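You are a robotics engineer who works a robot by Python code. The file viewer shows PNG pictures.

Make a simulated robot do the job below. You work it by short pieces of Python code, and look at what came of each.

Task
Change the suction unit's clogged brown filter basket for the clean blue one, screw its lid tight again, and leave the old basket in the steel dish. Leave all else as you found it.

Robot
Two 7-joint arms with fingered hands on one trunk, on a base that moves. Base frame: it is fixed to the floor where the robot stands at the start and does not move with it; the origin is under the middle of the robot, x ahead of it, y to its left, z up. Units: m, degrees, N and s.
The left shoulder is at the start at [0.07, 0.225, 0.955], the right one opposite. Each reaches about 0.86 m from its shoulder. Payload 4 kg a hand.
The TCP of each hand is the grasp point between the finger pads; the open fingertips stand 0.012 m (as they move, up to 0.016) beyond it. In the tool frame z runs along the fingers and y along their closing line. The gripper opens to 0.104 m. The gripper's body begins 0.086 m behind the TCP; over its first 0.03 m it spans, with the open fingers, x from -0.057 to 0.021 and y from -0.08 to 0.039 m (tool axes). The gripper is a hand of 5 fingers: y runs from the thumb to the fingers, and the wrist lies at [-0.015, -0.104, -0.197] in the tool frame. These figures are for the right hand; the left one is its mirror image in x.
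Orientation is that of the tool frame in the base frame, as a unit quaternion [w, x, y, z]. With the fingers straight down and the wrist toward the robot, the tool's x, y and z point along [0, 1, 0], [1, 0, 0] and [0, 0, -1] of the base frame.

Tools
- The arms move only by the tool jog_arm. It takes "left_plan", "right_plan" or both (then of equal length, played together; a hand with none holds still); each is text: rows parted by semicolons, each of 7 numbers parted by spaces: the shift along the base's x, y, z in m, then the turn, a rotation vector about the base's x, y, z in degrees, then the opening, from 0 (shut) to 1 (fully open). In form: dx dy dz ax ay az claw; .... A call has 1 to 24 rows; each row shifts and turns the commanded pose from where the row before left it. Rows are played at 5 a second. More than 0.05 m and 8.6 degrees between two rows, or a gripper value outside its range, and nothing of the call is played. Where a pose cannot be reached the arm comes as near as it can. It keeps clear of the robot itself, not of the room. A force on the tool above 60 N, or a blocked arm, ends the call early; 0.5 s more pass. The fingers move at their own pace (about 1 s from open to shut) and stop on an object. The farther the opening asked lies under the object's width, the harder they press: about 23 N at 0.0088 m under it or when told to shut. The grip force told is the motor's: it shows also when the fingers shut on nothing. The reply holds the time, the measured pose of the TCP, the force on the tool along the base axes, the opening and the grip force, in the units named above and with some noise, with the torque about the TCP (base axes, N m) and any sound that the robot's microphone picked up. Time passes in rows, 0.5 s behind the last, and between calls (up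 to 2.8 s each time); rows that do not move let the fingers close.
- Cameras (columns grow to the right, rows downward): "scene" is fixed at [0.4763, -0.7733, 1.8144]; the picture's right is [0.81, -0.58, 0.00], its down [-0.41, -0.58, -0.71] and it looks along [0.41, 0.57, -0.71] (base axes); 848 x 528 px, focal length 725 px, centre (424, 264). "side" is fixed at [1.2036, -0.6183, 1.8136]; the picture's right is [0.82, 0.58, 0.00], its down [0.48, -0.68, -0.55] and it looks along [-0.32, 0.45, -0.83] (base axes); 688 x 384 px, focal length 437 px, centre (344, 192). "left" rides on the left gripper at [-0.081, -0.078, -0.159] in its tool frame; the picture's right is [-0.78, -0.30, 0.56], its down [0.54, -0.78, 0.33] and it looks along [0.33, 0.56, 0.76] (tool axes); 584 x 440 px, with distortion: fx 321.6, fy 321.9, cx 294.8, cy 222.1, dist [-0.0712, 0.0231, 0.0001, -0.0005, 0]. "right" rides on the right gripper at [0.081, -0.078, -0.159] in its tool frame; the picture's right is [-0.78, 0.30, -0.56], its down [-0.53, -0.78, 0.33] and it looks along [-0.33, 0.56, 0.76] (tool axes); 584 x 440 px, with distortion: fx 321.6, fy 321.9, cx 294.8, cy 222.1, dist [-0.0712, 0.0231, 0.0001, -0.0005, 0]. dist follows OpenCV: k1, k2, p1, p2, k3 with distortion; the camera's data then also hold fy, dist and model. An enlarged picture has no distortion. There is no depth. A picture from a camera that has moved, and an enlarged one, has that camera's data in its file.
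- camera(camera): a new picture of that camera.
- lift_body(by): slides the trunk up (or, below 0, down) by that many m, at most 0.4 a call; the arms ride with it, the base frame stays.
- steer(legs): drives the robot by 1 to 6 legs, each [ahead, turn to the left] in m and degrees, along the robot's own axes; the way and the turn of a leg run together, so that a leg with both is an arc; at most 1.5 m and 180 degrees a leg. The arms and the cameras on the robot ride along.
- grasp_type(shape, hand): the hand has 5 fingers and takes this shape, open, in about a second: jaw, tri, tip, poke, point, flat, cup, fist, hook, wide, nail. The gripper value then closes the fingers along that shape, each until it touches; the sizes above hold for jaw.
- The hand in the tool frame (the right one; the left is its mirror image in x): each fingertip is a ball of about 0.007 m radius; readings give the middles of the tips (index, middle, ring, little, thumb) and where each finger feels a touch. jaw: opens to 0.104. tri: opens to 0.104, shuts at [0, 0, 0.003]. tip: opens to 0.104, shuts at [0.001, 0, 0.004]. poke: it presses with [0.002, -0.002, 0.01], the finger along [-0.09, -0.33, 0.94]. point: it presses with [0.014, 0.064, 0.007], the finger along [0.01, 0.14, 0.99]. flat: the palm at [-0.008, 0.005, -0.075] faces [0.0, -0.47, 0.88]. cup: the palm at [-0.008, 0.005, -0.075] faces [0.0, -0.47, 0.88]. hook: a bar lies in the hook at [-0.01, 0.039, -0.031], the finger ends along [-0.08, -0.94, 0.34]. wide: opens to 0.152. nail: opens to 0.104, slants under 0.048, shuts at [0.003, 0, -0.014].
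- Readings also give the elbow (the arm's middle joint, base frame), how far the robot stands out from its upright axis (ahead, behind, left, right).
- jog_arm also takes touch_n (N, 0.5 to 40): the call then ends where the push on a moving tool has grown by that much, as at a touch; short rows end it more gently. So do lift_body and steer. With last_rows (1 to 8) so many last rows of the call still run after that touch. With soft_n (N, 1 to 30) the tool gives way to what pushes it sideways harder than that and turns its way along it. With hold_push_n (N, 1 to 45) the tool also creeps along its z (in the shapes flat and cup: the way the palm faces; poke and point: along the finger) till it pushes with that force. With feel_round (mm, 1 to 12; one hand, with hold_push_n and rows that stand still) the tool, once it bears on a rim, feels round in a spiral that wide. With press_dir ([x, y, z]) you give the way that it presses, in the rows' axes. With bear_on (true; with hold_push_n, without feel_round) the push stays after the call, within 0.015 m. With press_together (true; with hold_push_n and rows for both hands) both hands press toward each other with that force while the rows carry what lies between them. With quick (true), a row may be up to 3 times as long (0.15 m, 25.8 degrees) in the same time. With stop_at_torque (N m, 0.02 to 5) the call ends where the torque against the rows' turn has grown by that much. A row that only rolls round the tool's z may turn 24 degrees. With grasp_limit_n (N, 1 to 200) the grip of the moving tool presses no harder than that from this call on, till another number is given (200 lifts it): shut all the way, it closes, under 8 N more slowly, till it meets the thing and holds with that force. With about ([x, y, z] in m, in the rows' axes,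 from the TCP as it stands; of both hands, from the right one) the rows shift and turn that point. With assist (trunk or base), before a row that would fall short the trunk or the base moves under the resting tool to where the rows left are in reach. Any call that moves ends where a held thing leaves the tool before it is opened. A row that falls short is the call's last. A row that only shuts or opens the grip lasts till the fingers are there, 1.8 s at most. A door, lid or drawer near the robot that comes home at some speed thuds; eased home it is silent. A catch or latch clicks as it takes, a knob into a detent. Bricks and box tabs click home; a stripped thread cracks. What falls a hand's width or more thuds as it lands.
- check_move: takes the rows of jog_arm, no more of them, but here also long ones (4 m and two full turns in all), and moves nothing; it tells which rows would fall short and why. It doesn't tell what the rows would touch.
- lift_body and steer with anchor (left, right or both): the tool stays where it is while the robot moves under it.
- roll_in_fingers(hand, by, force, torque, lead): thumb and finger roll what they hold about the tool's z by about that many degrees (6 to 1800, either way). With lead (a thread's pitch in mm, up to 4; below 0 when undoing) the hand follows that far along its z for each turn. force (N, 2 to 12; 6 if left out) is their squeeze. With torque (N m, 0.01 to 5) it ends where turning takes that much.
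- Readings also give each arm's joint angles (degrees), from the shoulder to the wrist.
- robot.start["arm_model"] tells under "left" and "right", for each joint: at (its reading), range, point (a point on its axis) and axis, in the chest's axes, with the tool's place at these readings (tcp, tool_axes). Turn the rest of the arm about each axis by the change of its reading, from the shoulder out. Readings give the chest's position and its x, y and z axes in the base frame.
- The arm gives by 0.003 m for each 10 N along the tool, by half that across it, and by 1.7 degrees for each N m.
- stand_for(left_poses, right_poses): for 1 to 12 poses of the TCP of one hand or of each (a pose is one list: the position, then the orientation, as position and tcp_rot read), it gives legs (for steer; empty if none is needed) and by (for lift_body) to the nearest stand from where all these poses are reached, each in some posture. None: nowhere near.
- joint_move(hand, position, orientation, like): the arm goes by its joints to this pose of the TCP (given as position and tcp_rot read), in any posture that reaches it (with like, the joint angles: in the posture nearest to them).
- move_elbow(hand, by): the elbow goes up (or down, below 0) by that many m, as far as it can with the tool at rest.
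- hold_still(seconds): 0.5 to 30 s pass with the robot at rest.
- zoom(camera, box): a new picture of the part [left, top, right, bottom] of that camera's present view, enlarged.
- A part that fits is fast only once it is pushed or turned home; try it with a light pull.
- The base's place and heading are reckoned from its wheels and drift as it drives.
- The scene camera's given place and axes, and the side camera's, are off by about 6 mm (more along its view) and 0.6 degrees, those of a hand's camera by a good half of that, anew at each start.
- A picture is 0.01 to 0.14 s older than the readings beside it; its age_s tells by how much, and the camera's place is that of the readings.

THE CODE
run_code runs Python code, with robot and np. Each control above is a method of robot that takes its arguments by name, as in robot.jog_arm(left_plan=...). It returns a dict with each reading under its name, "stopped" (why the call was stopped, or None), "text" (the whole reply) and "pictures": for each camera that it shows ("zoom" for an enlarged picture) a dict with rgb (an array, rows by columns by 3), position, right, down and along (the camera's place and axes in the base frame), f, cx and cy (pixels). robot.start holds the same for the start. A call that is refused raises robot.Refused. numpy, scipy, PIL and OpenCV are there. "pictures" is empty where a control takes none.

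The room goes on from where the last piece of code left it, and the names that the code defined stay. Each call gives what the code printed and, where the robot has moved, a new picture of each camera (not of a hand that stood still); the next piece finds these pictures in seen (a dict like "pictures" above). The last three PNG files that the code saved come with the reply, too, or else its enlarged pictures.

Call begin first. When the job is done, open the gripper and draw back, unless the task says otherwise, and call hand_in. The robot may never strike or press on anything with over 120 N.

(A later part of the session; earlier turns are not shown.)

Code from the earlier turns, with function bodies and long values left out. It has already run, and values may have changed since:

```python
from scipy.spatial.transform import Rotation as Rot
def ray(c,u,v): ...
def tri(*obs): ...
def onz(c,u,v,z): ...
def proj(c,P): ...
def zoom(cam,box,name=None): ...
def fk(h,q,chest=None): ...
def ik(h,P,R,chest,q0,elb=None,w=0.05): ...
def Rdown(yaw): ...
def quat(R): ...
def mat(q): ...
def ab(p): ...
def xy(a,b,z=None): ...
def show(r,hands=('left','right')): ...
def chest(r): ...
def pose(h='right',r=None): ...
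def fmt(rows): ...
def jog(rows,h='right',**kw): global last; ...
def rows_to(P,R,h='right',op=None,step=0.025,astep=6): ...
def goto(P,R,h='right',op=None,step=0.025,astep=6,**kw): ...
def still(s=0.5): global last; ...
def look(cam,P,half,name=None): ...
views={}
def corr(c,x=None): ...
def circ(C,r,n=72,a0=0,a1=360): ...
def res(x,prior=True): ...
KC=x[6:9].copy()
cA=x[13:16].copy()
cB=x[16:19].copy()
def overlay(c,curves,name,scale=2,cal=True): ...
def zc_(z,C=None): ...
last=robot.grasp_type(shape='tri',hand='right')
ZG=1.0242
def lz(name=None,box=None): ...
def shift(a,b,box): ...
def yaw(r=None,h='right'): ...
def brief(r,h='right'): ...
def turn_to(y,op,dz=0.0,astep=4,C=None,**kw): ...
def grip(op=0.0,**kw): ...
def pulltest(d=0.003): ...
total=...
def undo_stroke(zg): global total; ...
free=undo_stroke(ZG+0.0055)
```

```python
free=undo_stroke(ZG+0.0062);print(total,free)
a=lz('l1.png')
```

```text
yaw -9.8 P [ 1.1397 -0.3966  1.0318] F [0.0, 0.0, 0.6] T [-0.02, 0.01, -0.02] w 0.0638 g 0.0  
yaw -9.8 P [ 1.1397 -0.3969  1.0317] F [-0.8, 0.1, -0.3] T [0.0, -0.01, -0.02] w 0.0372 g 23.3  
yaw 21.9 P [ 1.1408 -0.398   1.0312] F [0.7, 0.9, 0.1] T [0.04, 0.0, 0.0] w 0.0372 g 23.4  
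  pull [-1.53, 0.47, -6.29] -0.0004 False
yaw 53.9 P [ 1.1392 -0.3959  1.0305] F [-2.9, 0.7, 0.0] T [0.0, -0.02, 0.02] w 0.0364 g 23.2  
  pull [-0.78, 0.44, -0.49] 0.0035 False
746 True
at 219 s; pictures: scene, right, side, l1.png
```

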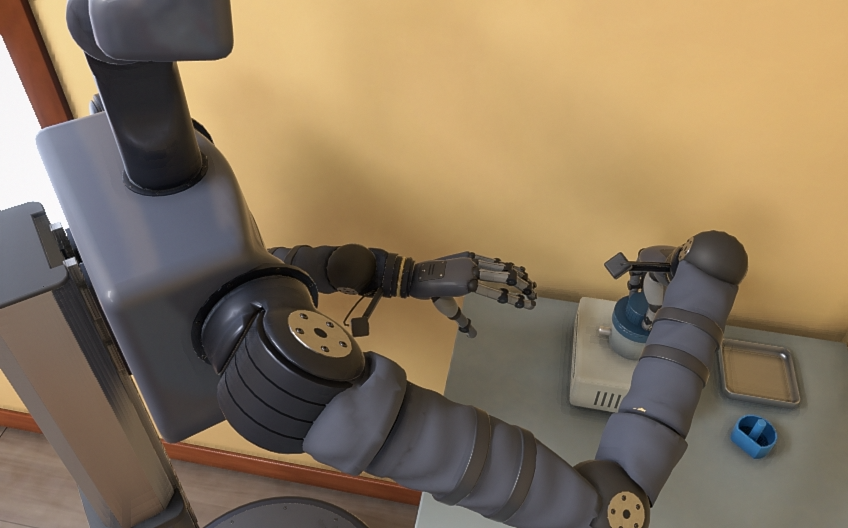

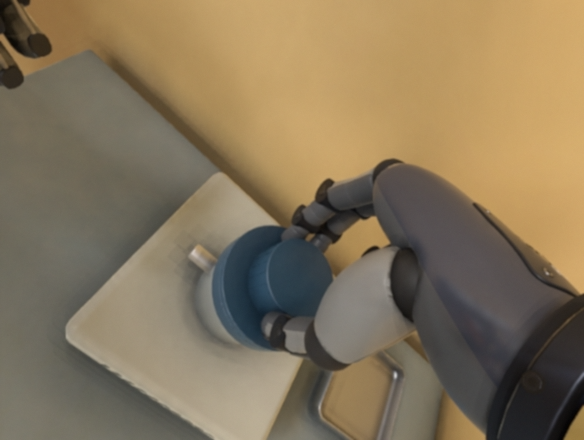

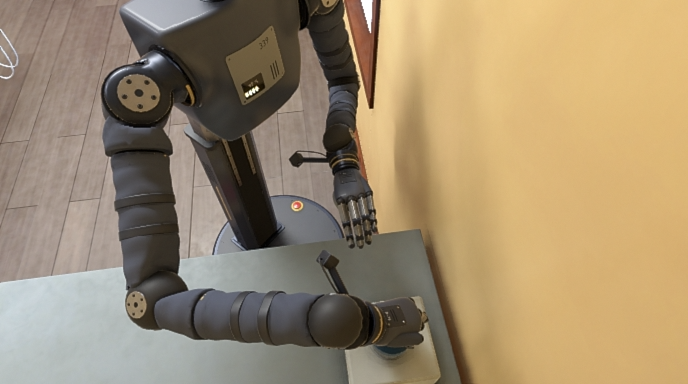

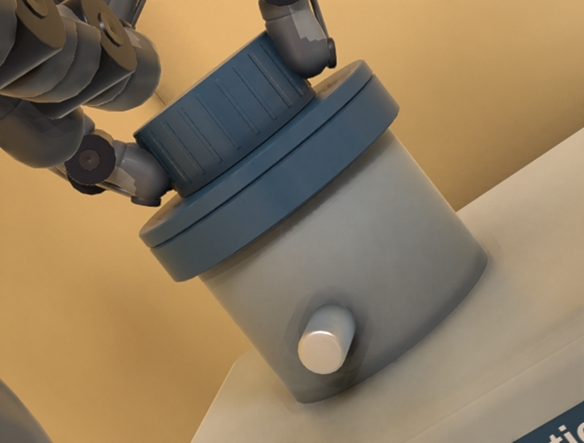

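```python
FREE_POSE=pose();print(FREE_POSE[0])
r=jog([[0,0,0.002,0,0,0,0]]*8,touch_n=5);brief(r)
a=lz('l1.png',[240,170,380,290])
if not r['stopped']:
    r=jog([[0,0,0.006,0,0,0,0]]*8,touch_n=5);brief(r)
r=still(1);print(r['right_mean force'],r['right_touch'])
a=lz('l2.png',[200,130,400,290])
views['lidhand']=look('right',pose()[0]-[0,0,0.02],120,'r.png')
```

```text
[ 1.1416 -0.3982  1.034 ]
yaw 53.9 P [ 1.1402 -0.3976  1.0505] F [-0.3, -0.6, -1.1] T [-0.02, 0.0, 0.02] w 0.0363 g 22.7  
yaw 53.9 P [ 1.1414 -0.3972  1.0993] F [0.9, -0.5, -0.4] T [0.04, 0.0, 0.03] w 0.0363 g 22.8  
[-0.03, -0.06, -0.42] [[0.0069, 0.0217, 0.004], [-0.0077, 0.0225, 0.0043], None, None, [0.0002, -0.0249, 0.0026]]
at 224 s; pictures: scene, right, side, l1.png, l2.png, r.png
```

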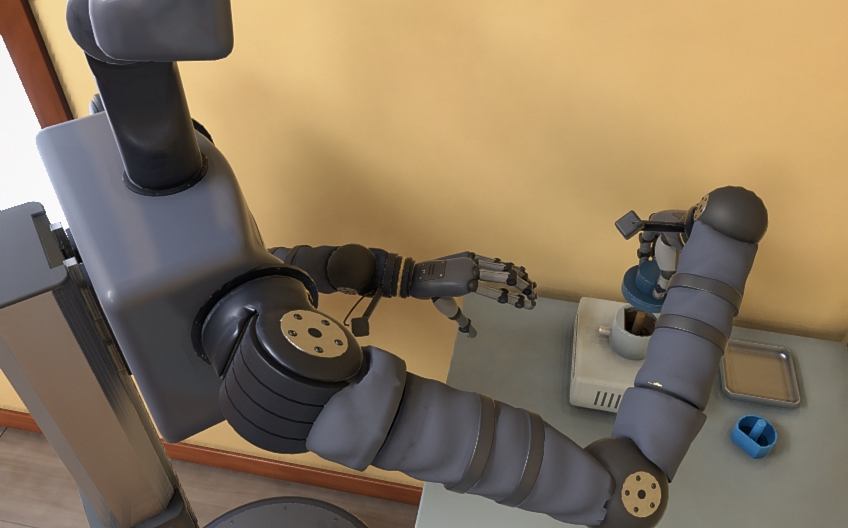

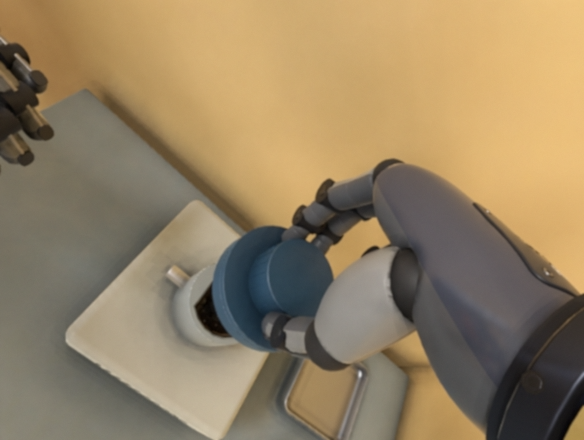

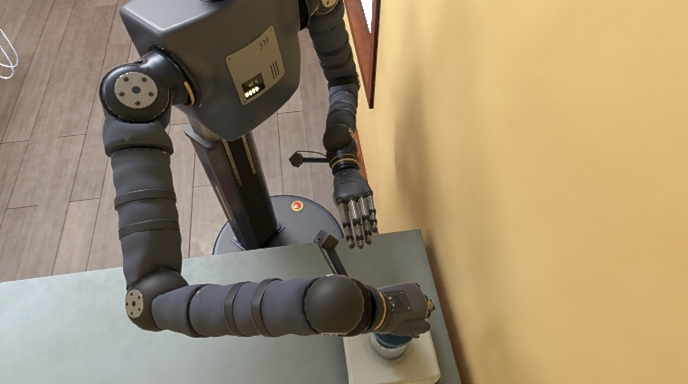

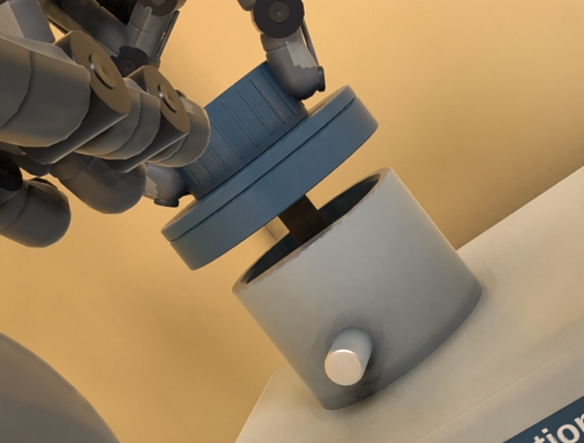

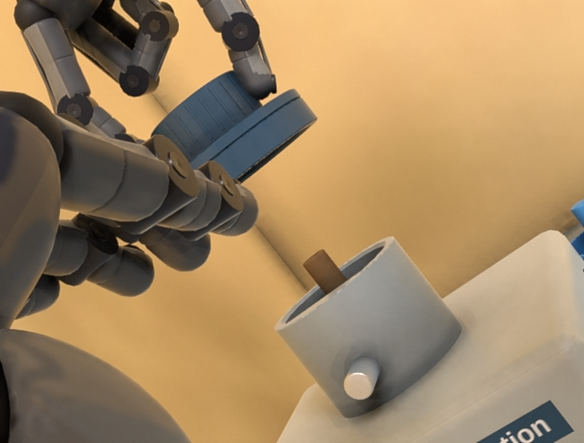

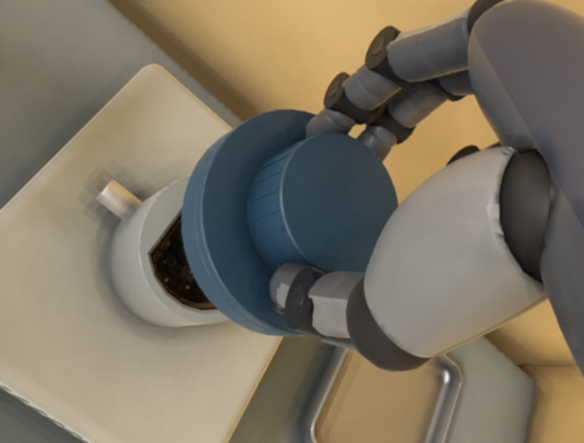

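```python
LP=xy(0.25,-0.37,0.91);print(LP)
r=goto([LP[0],LP[1],1.10],Rdown(54),step=0.02)
r=goto([LP[0],LP[1],0.935],Rdown(54),step=0.02);show(r,['right'])
r=goto([LP[0],LP[1],0.900],Rdown(54),step=0.002,touch_n=2.5);show(r,['right'])
r=still(0.6);print(r['right_mean force'])
z=look('right',pose()[0]-[0,0,0.02],120,'r.png')
```

```text
[ 0.9579 -0.5332  0.91  ]
t 229.0 stopped: None | base [0.551, -0.1642, -3.5] chest z 1.2837
right P [ 0.9607 -0.5328  0.9338] yaw 54.1 z [-0.004  0.001 -1.   ] F [-0.6, 0.3, 0.9] T [0.0, 0.01, 0.0] w 0.0355 g 23.2
    q [11.1, 75.4, -28.0, 107.7, 96.8, -50.2, -45.0] elbow ab [ 0.1542 -0.7408  1.1952]
    right_touch : [[0.0085, 0.0226, 0.0031], [-0.007, 0.0219, 0.0042], None, None, [0.0008, -0.0244, 0.0023]]
    right joints allow a turn about the tool's z of : [120.0, -160.0]
    stops so far : 1
STOP stopped in row 14 (right hand): the force on the tool changed by as much as was asked; the commanded pose now lies on the row's line, as far along as the tool got
t 232.2 stopped: stopped in row 14 (right hand): the force on the tool changed by as much as was asked; the commanded pose now lies on the row's line, as far along as the tool got | base [0.551, -0.1642, -3.5] chest z 1.2837
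right P [ 0.9572 -0.5332  0.9117] yaw 53.6 z [-0.004 -0.001 -1.   ] F [-0.9, 0.2, 0.1] T [-0.01, -0.03, -0.02] w 0.035 g 22.9
    q [9.5, 73.8, -28.9, 106.1, 95.4, -48.1, -46.2] elbow ab [ 0.1513 -0.7376  1.1858]
    right_touch : [[0.0084, 0.0222, 0.004], [-0.0068, 0.0226, 0.0043], None, None, [0.0017, -0.0249, 0.0033]]
    right joints allow a turn about the tool's z of : [130.0, -160.0]
    stops so far : 1
    stopped in row 14 (right hand) : the force on the tool changed by as much as was asked; the commanded pose now lies on the row's line, as far along as the tool got
[-0.07, -0.34, 0.82]
at 233 s; pictures: scene, right, side, r.png
```

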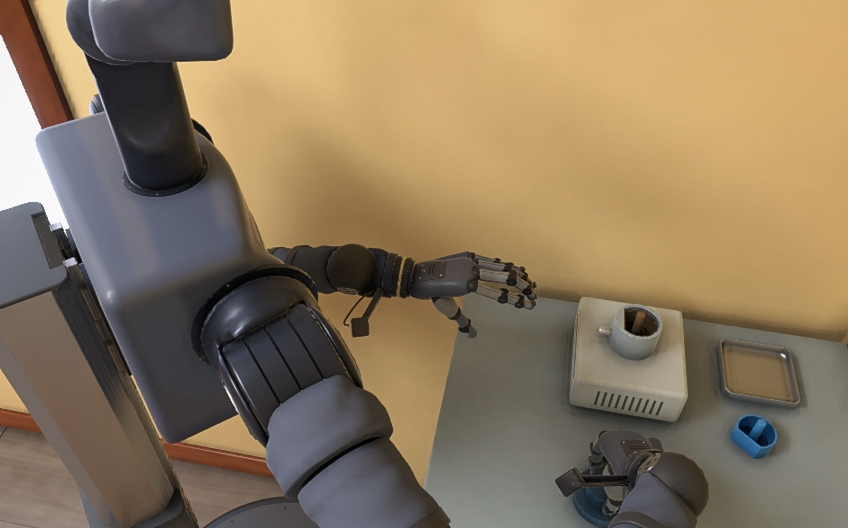

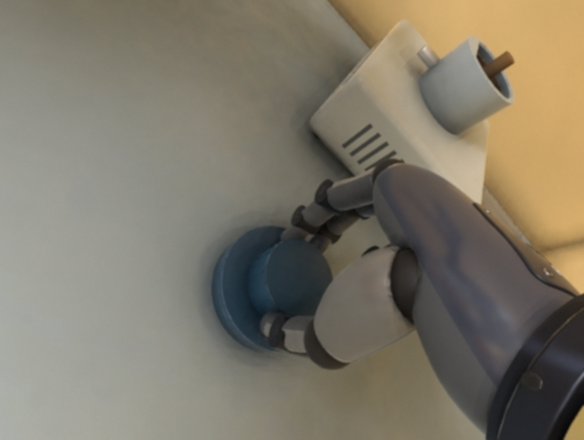

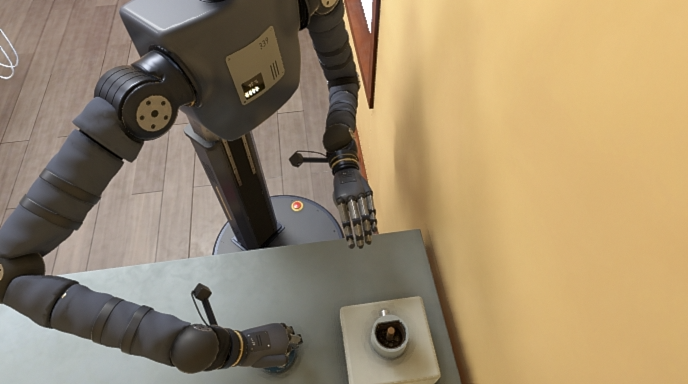

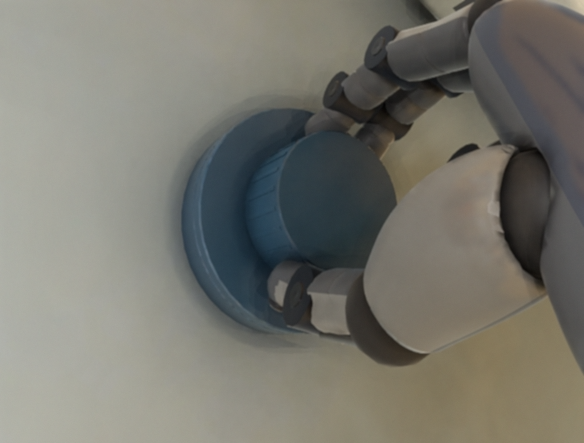

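```python
LID_POSE=pose();print(LID_POSE[0])
jog([[0,0,0,0,0,0,0.65]])
r=jog([[0,0,0.01,0,0,0,0.65]]*4)
views['lid_down']=look('right',LID_POSE[0]-[0,0,0.01],100)
r=goto([LP[0],LP[1],1.09],Rdown(54))
r=goto([KC[0]+0.03,KC[1]-0.03,1.075],Rdown(-10),op=1.0);still()
HC=np.array([KC[0],KC[1],1.003])
views['h0']=look('right',HC,70,'h0.png')
r=goto([KC[0]+0.04,KC[1]+0.0,1.075],Rdown(40));still()
views['h1']=look('right',HC,70,'h1.png')
r=goto([KC[0]+0.0,KC[1]+0.0,1.065],Rdown(85));still();show(last,['right'])
views['h2']=look('right',HC,70,'h2.png')
```

```text
[ 0.9572 -0.5332  0.9116]
t 250.5 stopped: None | base [0.551, -0.1642, -3.5] chest z 1.2831
right P [ 1.1407 -0.3972  1.0643] yaw 85.0 z [-0.002  0.    -1.   ] F [-0.3, -0.2, 0.1] T [0.02, -0.03, -0.01] w 0.0964 g 0.0
    q [63.2, 31.7, -41.4, 69.1, 88.8, -93.3, -60.5] elbow ab [ 0.2131 -0.4704  1.1692]
    left_mean force : [-0.21, 0.24, -0.04]
    right_mean force : [0.14, 0.41, 0.31]
    stops so far : 1
at 252 s; pictures: scene, right, side, h0.png, h1.png, h2.png
```

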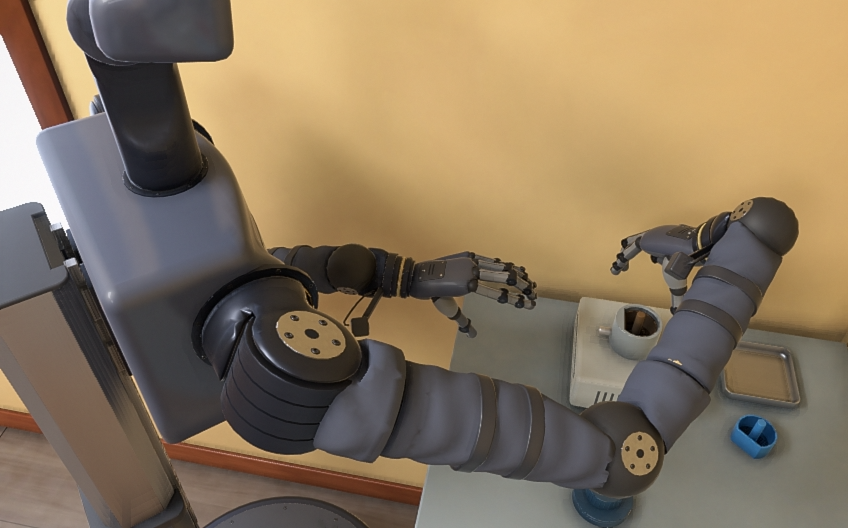

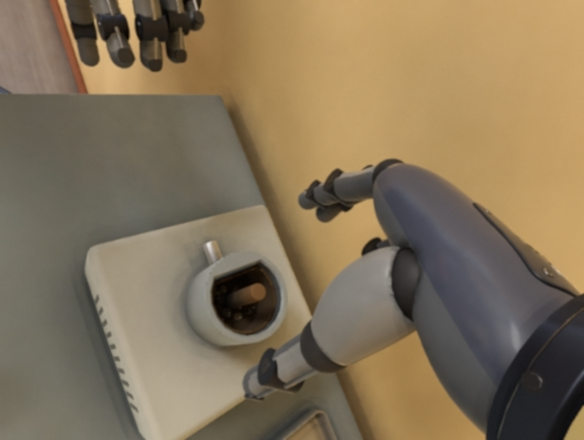

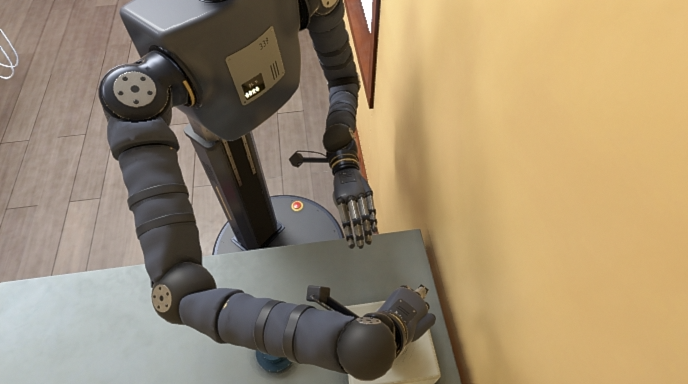

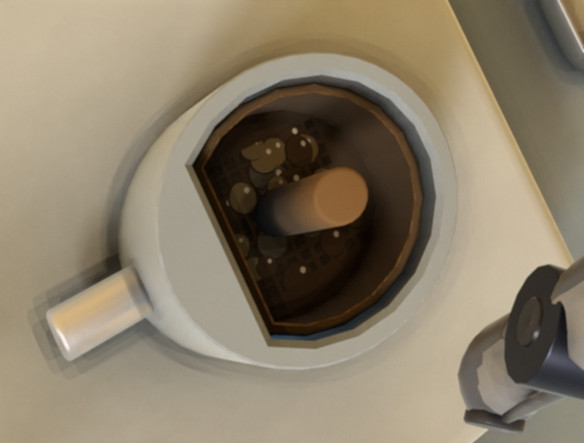

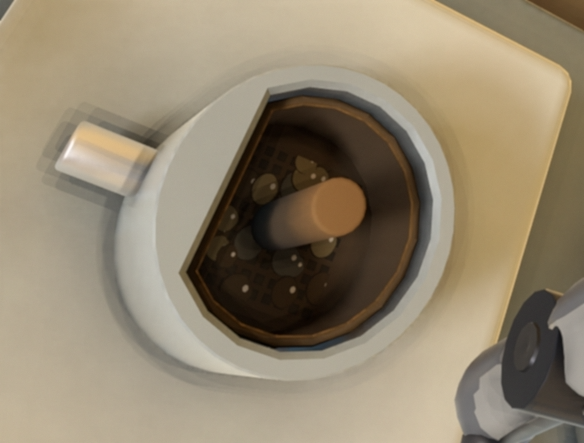

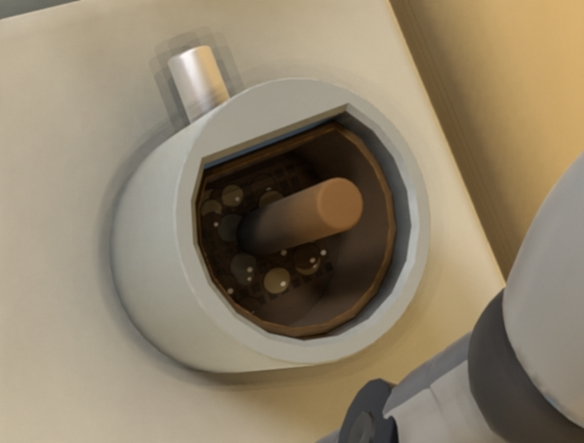

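```python
def T(d): return tri(*[(corr(views[k]),u,v) for k,(u,v) in d.items()])
OS,e=T({'h0':(341,196),'h1':(339,207),'h2':(340,204)});print('old stem',OS,e)
hA,e=T({'h0':(186,164),'h1':(267,88),'h2':(349,103)});print('hA',hA,e)
hB,e=T({'h0':(268,346),'h1':(179,272),'h2':(200,156)});print('hB',hB,e)
d=hB-hA;print('flat normal dir (out)',np.degrees(np.arctan2(d[1],d[0]))-90,np.linalg.norm(d))
d=cB-cA;print('blue flat normal dir (out)',np.degrees(np.arctan2(d[1],d[0]))-90,np.linalg.norm(d))
zr_=(hA[2]+hB[2])/2
cur=[circ(OS,0.006),circ(zc_(zr_),0.0345),circ(zc_(zr_),0.031),circ(zc_(OS[2]-0.022,OS),0.0275)]
overlay(views['h0'],cur,'o1.png');overlay(views['h1'],cur,'o2.png');overlay(views['h2'],cur,'o3.png')
```

```text
old stem [ 1.141  -0.398   1.0159] [0.000778695822538129, 0.0006504004867410291, 0.0004163904397325004]
hA [ 1.1413 -0.3675  1.0023] [0.001022228904742928, 0.0007808112839754877, 0.000406709878905091]
hB [ 1.1106 -0.396   1.0015] [0.001177975533265408, 0.0003998227897010132, 0.0009159924201723149]
flat normal dir (out) -227.18195927068206 0.04184870684992581
blue flat normal dir (out) -177.43548068721998 0.039626785803476686
at 252 s; pictures: o1.png, o2.png, o3.png
```

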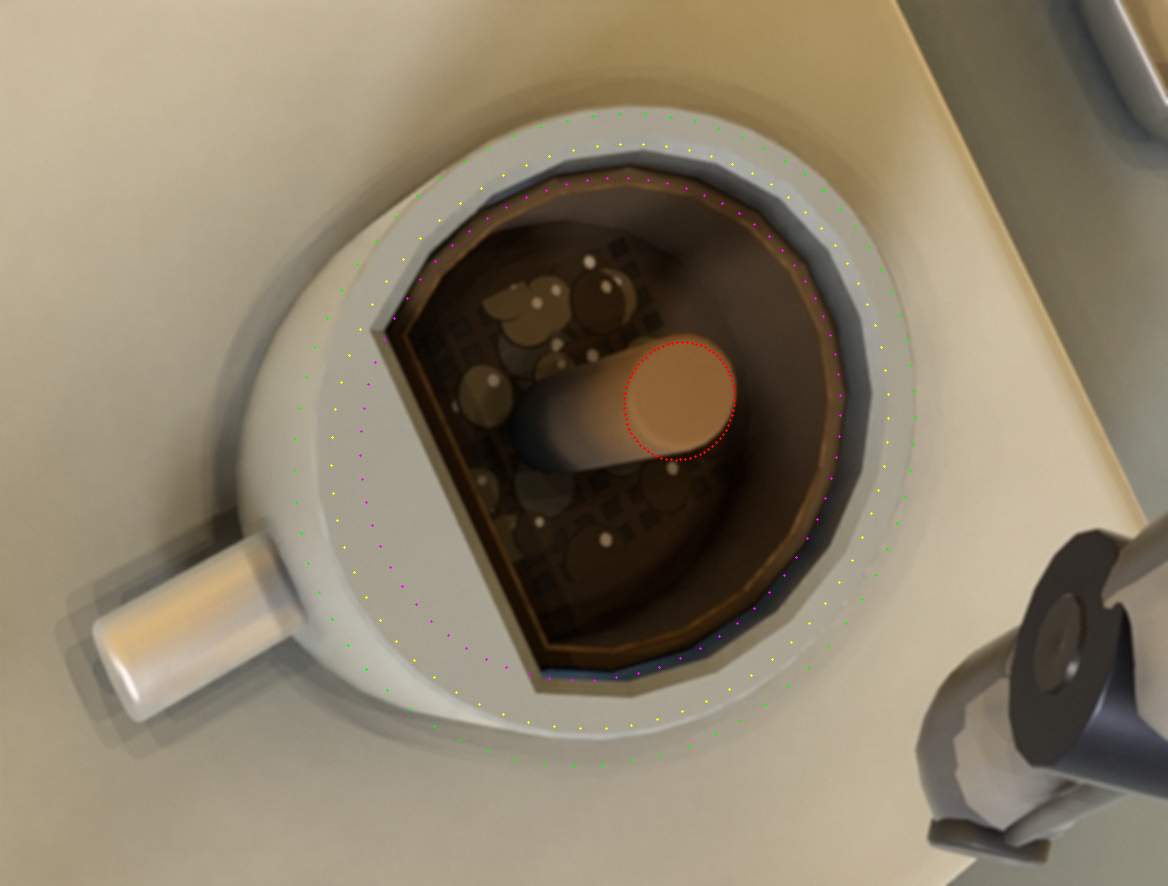

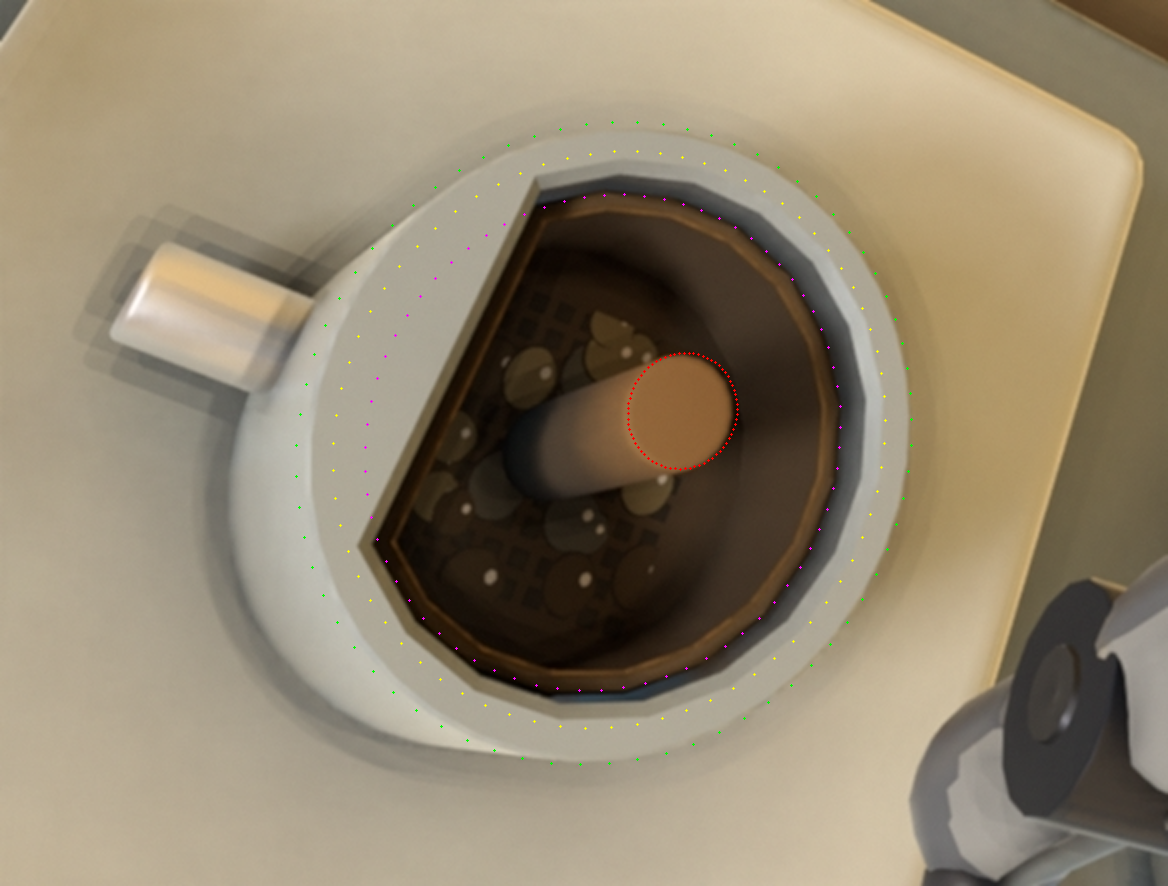

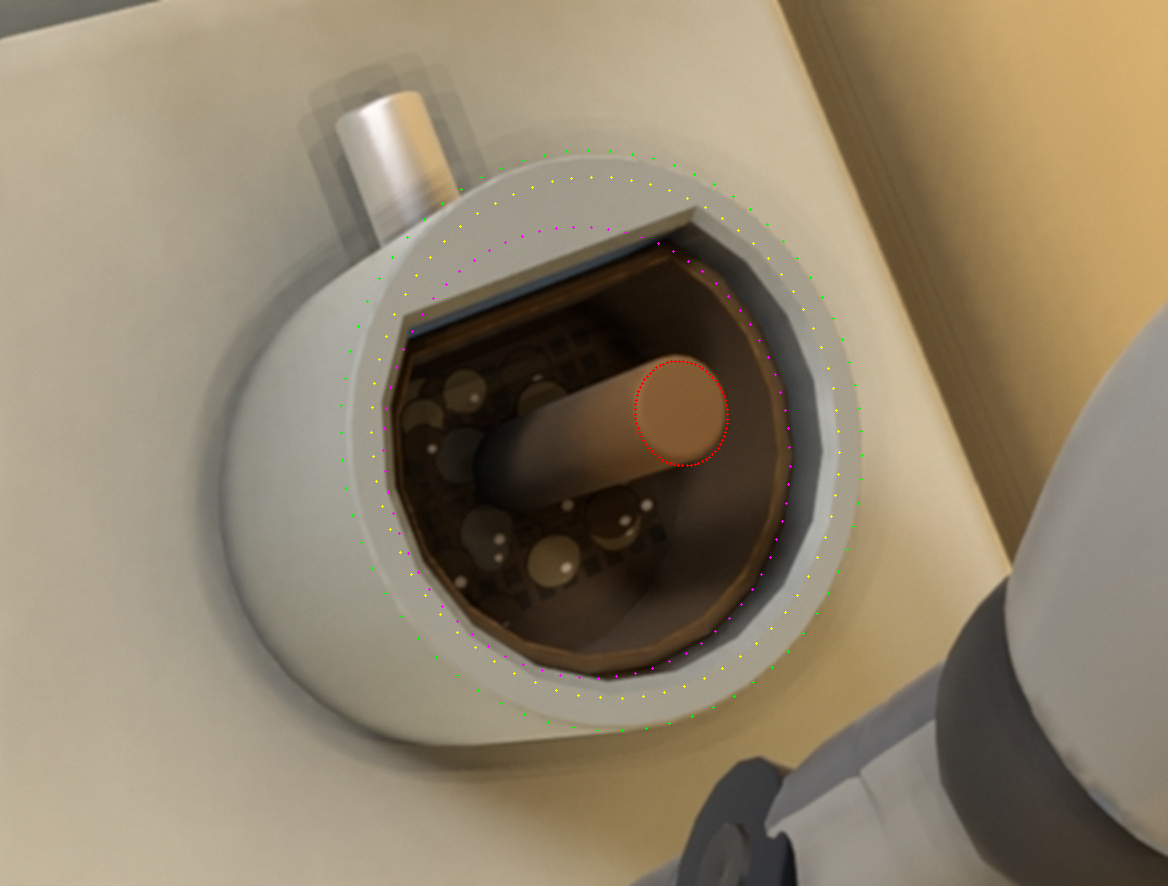

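```python
HX=np.array([1.1405,-0.3977])
def settle(P,R,op=None,n=3,tol=0.0007):
    for i in range(n):
        p,r_=pose()
        if np.linalg.norm(p-P)<tol and np.degrees(np.linalg.norm(Rot.from_matrix(R@r_.T).as_rotvec()))<0.5: break
        goto(P,R,op=op)
    return last
Y=10;Ry=Rdown(Y);G=np.r_[HX,0]-0.001*Ry[:,1]
r=goto(G+[0,0,1.05],Ry,op=0.28);r=settle(G+[0,0,1.035],Ry);brief(r);print(r['right_fingertips'])
r=goto(G+[0,0,1.0135],Ry,step=0.002,touch_n=2);r=still();brief(r);print(r['right_fingertips'],r.get('right_touch'))
a=lz('l1.png');z=look('right',OS,70,'r.png')
```

```text
yaw 10.1 P [ 1.1388 -0.3963  1.0354] F [0.1, -0.1, -0.2] T [0.01, -0.04, -0.02] w 0.0306 g 0.0  
[[0.008, 0.0206, 0.0035], [-0.0089, 0.0212, 0.0035], [-0.0247, -0.0077, -0.0555], [-0.0373, -0.0082, -0.0625], [0.0004, -0.0218, 0.0039]]
yaw 10.0 P [ 1.1416 -0.398   1.0132] F [0.1, 0.1, 1.3] T [-0.02, -0.02, 0.01] w 0.0306 g 0.1  
[[0.008, 0.0206, 0.0035], [-0.0087, 0.0206, 0.0032], [-0.0247, -0.0077, -0.0555], [-0.0373, -0.0082, -0.0625], [0.0004, -0.0218, 0.0039]] [None, [-0.0125, 0.0259, 0.0096], None, None, None]
at 262 s; pictures: scene, right, side, l1.png, r.png
```

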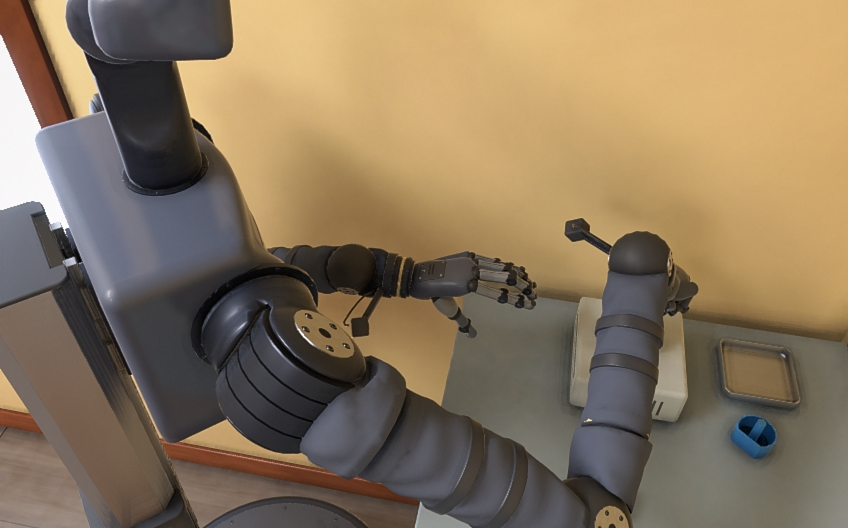

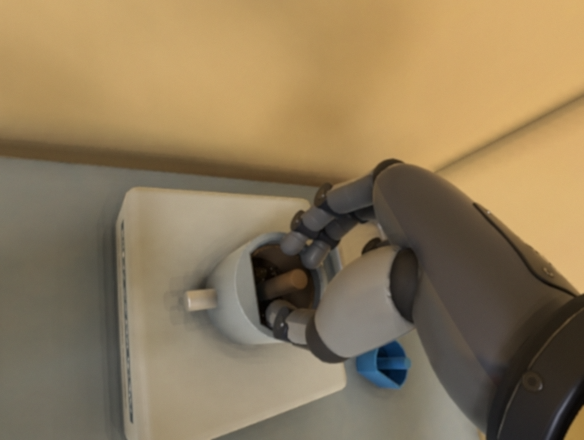

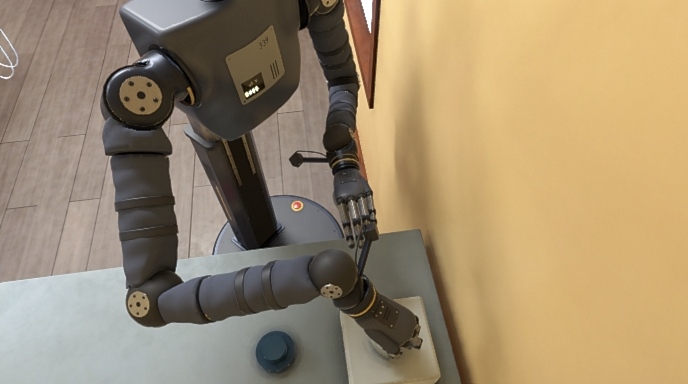

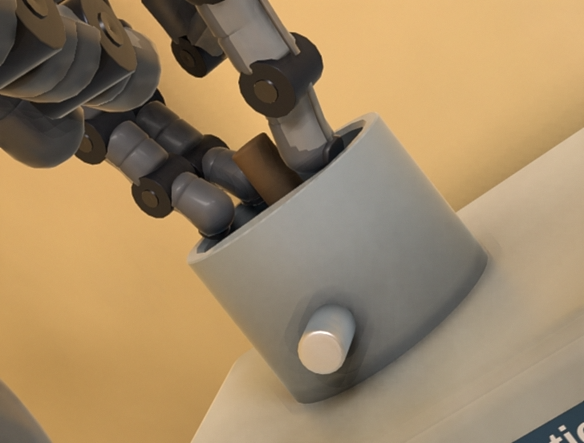

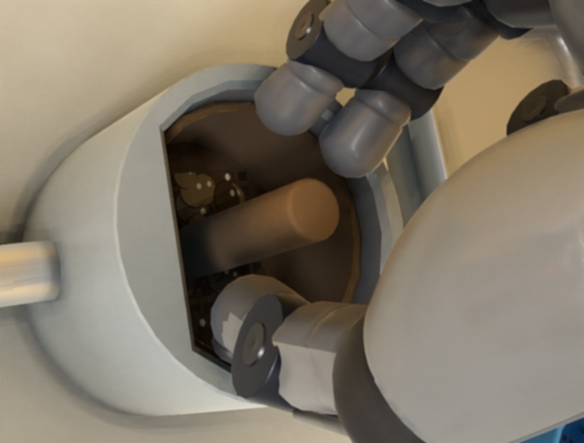

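```python
r=jog([[0,0,0,0,0,0,0.17]]*2);brief(r);print(r.get('right_touch'))
r=goto(G+[0,0,1.0122],Ry,step=0.002);brief(r);print(r.get('right_touch'))
r=grip(grasp_limit_n=10);brief(r);print(r['right_fingertips'],r.get('right_touch'))
OLD_GRASP=pose()
r=jog([[0,0,0.002,0,0,0,0]]*6,touch_n=5);brief(r)
r=still();print(r['right_mean force'],r.get('right_touch'))
a=lz('l1.png');z=look('right',OS,70,'r.png')
```

```text
yaw 10.0 P [ 1.1415 -0.3987  1.0134] F [0.5, 0.3, 0.1] T [0.0, -0.01, 0.0] w 0.0185 g 0.0  
None
yaw 9.8 P [ 1.1394 -0.3972  1.0124] F [-0.1, -0.1, 0.5] T [-0.03, 0.05, -0.02] w 0.0175 g 0.0  
None
yaw 10.0 P [ 1.1392 -0.3971  1.0124] F [-0.4, 0.3, 1.2] T [0.0, 0.01, 0.01] w 0.0035 g 7.4  
[[0.0094, 0.0069, 0.0039], [-0.0094, 0.0089, 0.0041], [-0.0248, -0.0058, -0.063], [-0.0362, -0.0069, -0.0682], [0.0002, -0.0102, 0.0029]] [[0.0046, 0.0043, 0.004], [-0.006, 0.0052, 0.004], None, None, [-0.0005, -0.0042, 0.0029]]
yaw 10.0 P [ 1.1391 -0.3962  1.0236] F [-0.7, -0.6, 0.1] T [0.0, -0.02, -0.01] w 0.0038 g 7.2  
[0.22, -0.18, -0.45] [[0.0035, 0.0038, 0.0028], [-0.005, 0.0055, 0.0036], None, None, [-0.0012, -0.0041, 0.0035]]
at 268 s; pictures: scene, right, side, l1.png, r.png
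```

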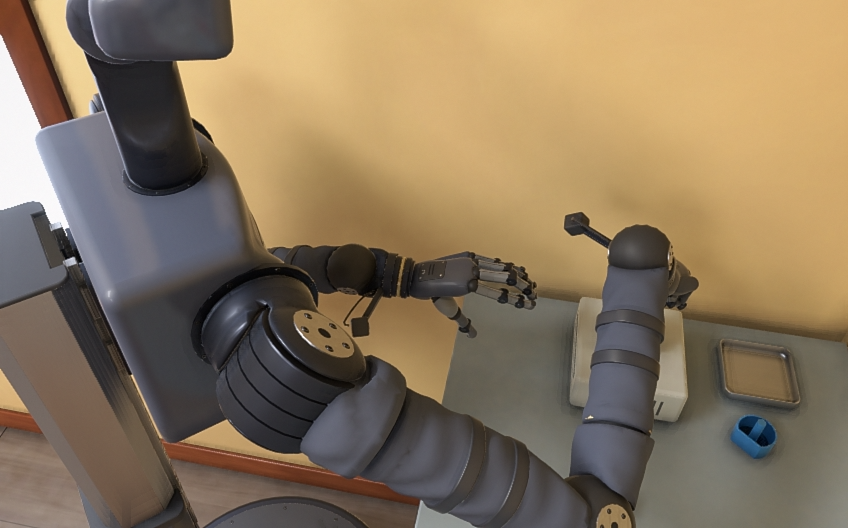

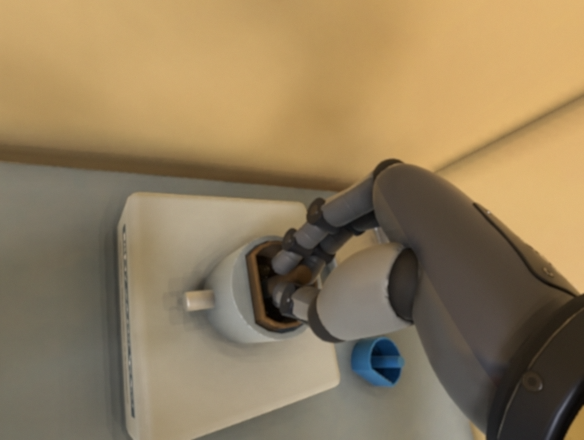

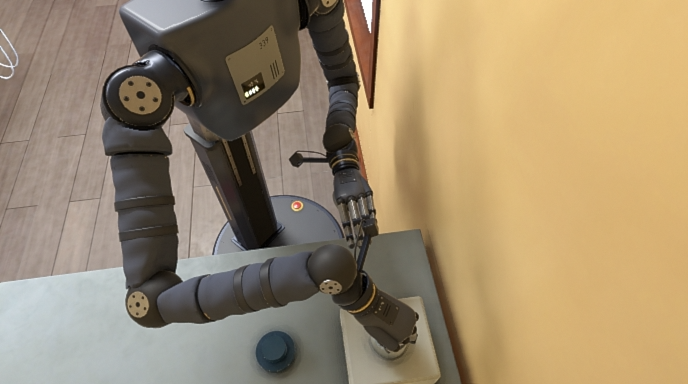

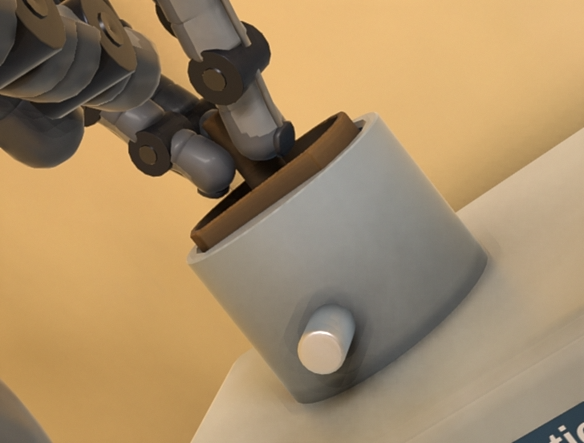

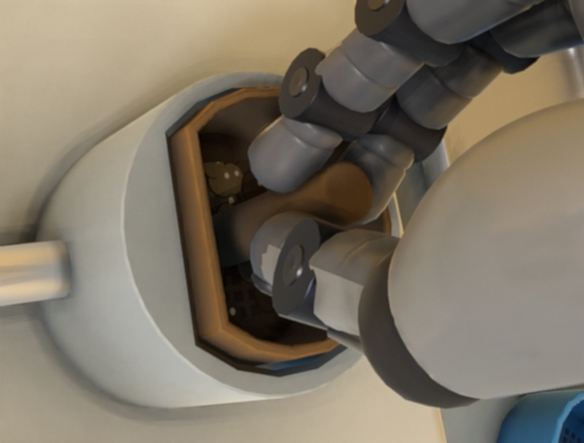

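```python
r=jog([[0,0,0.003,0,0,0,0]]*12,touch_n=4);brief(r)
if not r['stopped']:
    still();views['old_out']=look('right',pose()[0]-[0,0,0.03],80,'r0.png');a=lz('l1.png',[240,160,400,290])
    r=jog([[0,0,0.006,0,0,0,0]]*4);brief(r)
    r=goto([1.235,-0.50,1.083],Rdown(-5),step=0.015);still();show(last,['right'])
    views['d0']=look('right',[1.30,-0.52,0.89],85,'d0.png')
```

```text
yaw 9.8 P [ 1.1398 -0.3973  1.0612] F [-0.1, 0.1, 0.4] T [-0.03, -0.02, 0.02] w 0.0049 g 6.7  
yaw 10.0 P [ 1.1394 -0.3968  1.0831] F [-0.5, -0.8, -0.3] T [0.02, 0.03, -0.02] w 0.004 g 6.9  
t 275.8 stopped: None | base [0.551, -0.1642, -3.5] chest z 1.2845
right P [ 1.2345 -0.5001  1.083 ] yaw -5.1 z [ 0.  0. -1.] F [-0.2, -0.5, -0.8] T [-0.02, 0.02, 0.0] w 0.0041 g 7.0
    q [62.5, 34.0, -39.7, 74.6, 41.8, -79.3, 22.8] elbow ab [ 0.2158 -0.4851  1.1677]
    left_mean force : [-0.11, 0.0, 0.07]
    right_mean force : [-0.27, 0.0, -0.13]
    right_touch : [[0.004, 0.0042, 0.0029], [-0.0067, 0.0051, 0.0032], None, None, [-0.0019, -0.004, 0.0023]]
    stops so far : 1
at 276 s; pictures: scene, right, side, r0.png, l1.png, d0.png
```

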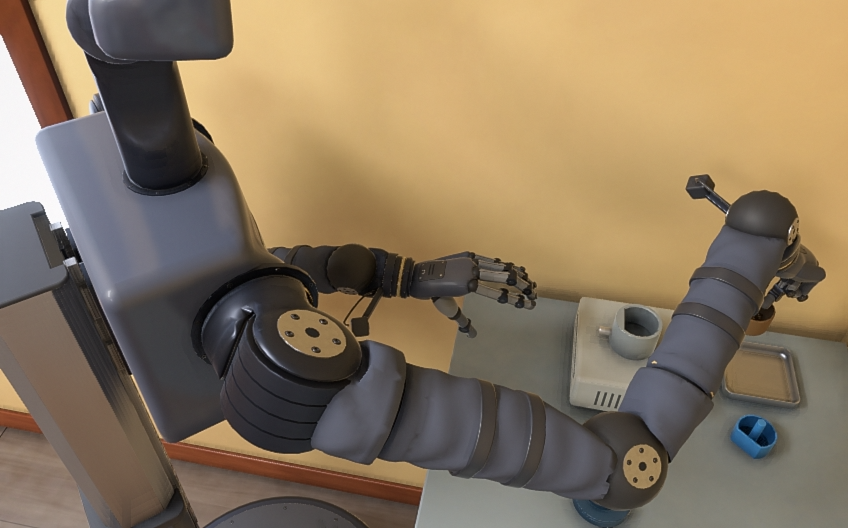

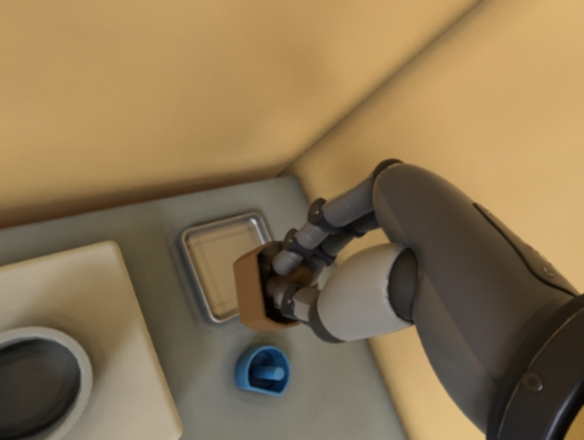

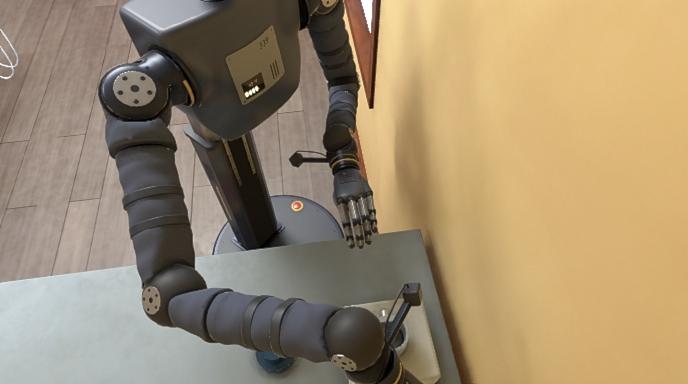

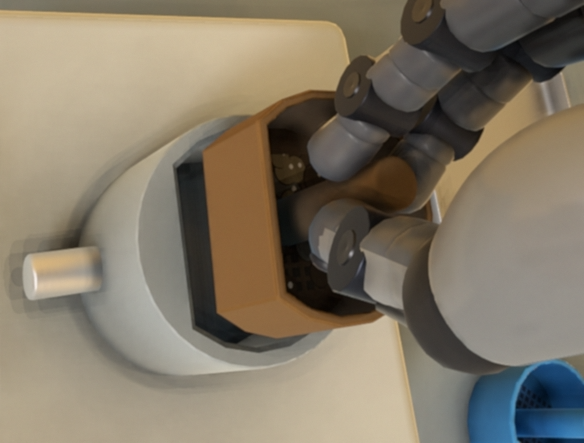

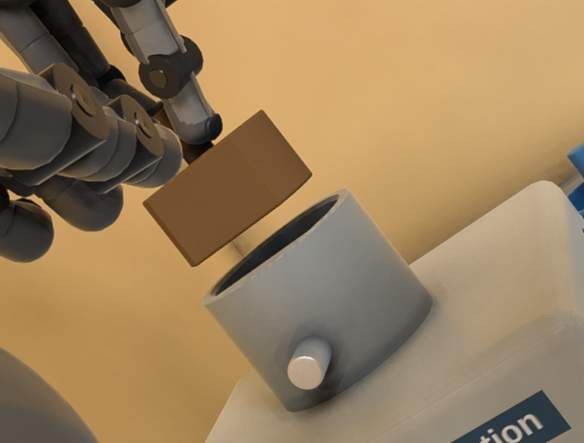

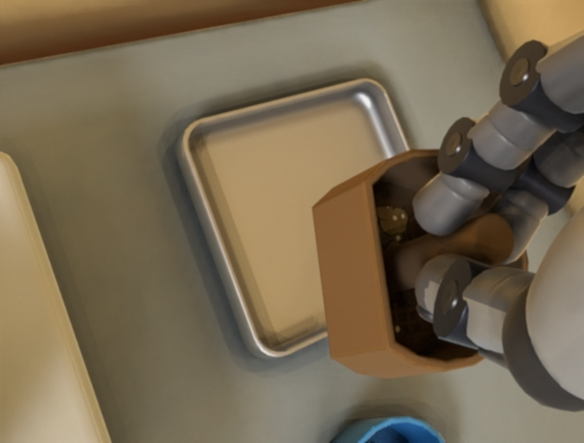

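```python
c=corr(views['d0'])
pts=np.array([onz(c,u,v,0.897) for u,v in [(180,126),(380,74),(258,363)]]);print(pts)
DC=(pts[1]+pts[2])/2;print(DC,ab(DC),np.linalg.norm(pts[0]-pts[1]),np.linalg.norm(pts[0]-pts[2]))
p,_=pose()
rows=[[DC[0]-p[0],DC[1]-p[1],0,0,0,-5,0],[0,0,0.926-p[2],0,0,0,0]]
print(robot.check_move(right_plan=fmt(rows))['text'])
q,e,er,pts_=ik('right',np.array([DC[0],DC[1],0.926]),Rdown(-10),chest(last),last['right_joint angles']);print(q,e,[ab(p_) for p_ in pts_[3:]])
```

```text
[[ 1.3107 -0.4502  0.897 ]
 [ 1.3851 -0.5291  0.897 ]
 [ 1.2298 -0.5198  0.897 ]]
[ 1.3075 -0.5245  0.897 ] [ 0.482  -0.1084  0.897 ] 0.10850889038009424 0.10670016322741775
every row is in reach
right fingertips at the last pose, as now bent (base frame): [[1.316, -0.518, 0.924], [1.315, -0.535, 0.924], [1.299, -0.549, 0.992], [1.296, -0.56, 0.998], [1.298, -0.524, 0.924]]
[ 64.9196  17.4456 -42.9416  28.3864  38.3814 -48.8448  11.7244] 6.702035717247915e-08 [array([ 0.183 , -0.3941,  1.1626]), array([ 0.2613, -0.334 ,  1.1405]), array([ 0.4078, -0.1833,  1.1232]), array([ 0.4342, -0.1633,  1.0793])]
at 276 s; pictures: scene, side
```

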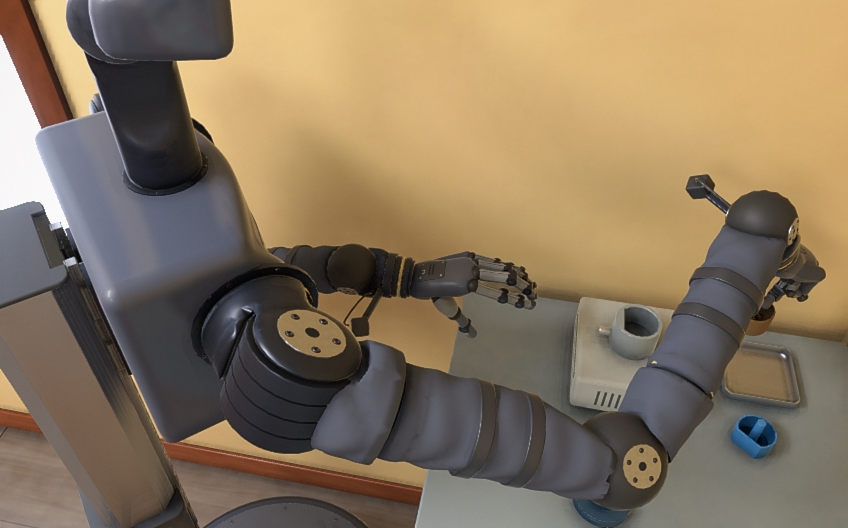

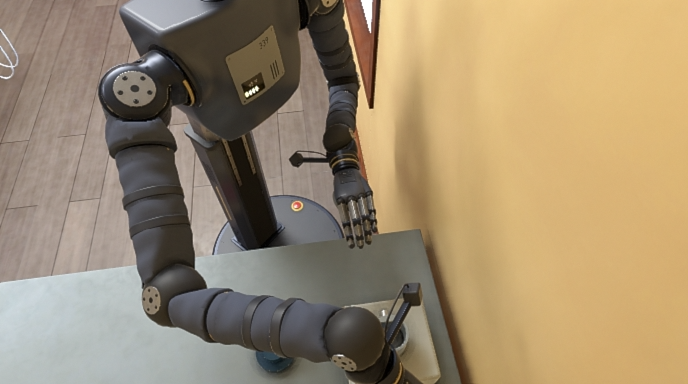

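```python
DP=np.array([DC[0]-0.003,DC[1],0])
r=goto(DP+[0,0,1.03],Rdown(-10),step=0.015)
r=goto(DP+[0,0,0.955],Rdown(-10),step=0.012,touch_n=4);show(r,['right'])
z=look('right',DP+[0,0,0.9],110,'d0.png')
r=goto(DP+[0,0,0.920],Rdown(-10),step=0.0015,touch_n=1.8);brief(r)
r=still();print(r['right_mean force'],r.get('right_touch'))
z=look('right',DP+[0,0,0.9],110,'d1.png')
```

```text
t 281.1 stopped: None | base [0.551, -0.1642, -3.5] chest z 1.2845
right P [ 1.3054 -0.5253  0.9552] yaw -10.3 z [-0.002 -0.001 -1.   ] F [-0.2, -0.3, 0.3] T [0.0, -0.01, 0.0] w 0.004 g 7.1
    q [64.0, 20.2, -41.3, 37.1, 36.1, -55.0, 14.7] elbow ab [ 0.1863 -0.4083  1.1603]
    right_touch : [[0.0045, 0.004, 0.0028], [-0.0056, 0.0048, 0.0039], None, None, [-0.0014, -0.0049, 0.0031]]
    right joints allow a turn about the tool's z of : [40.0, -20.0]
    stops so far : 1
STOP stopped in row 21 (right hand): the force on the tool changed by as much as was asked; the commanded pose now lies on the row's line, as far along as the tool got
yaw -9.7 P [ 1.3055 -0.524   0.9272] F [-0.2, 0.1, -0.1] T [-0.01, -0.01, -0.02] w 0.0043 g 7.5 stopped in row 21 (right hand): the force on the tool changed by as much as was asked; the commanded pose now lies on the row's line, as far along as the tool got 
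[-0.29, 0.19, 0.79] [[0.0036, 0.0035, 0.0043], [-0.0059, 0.0054, 0.0042], None, None, [-0.0018, -0.0052, 0.0031]]
at 286 s; pictures: scene, right, side, d0.png, d1.png
```

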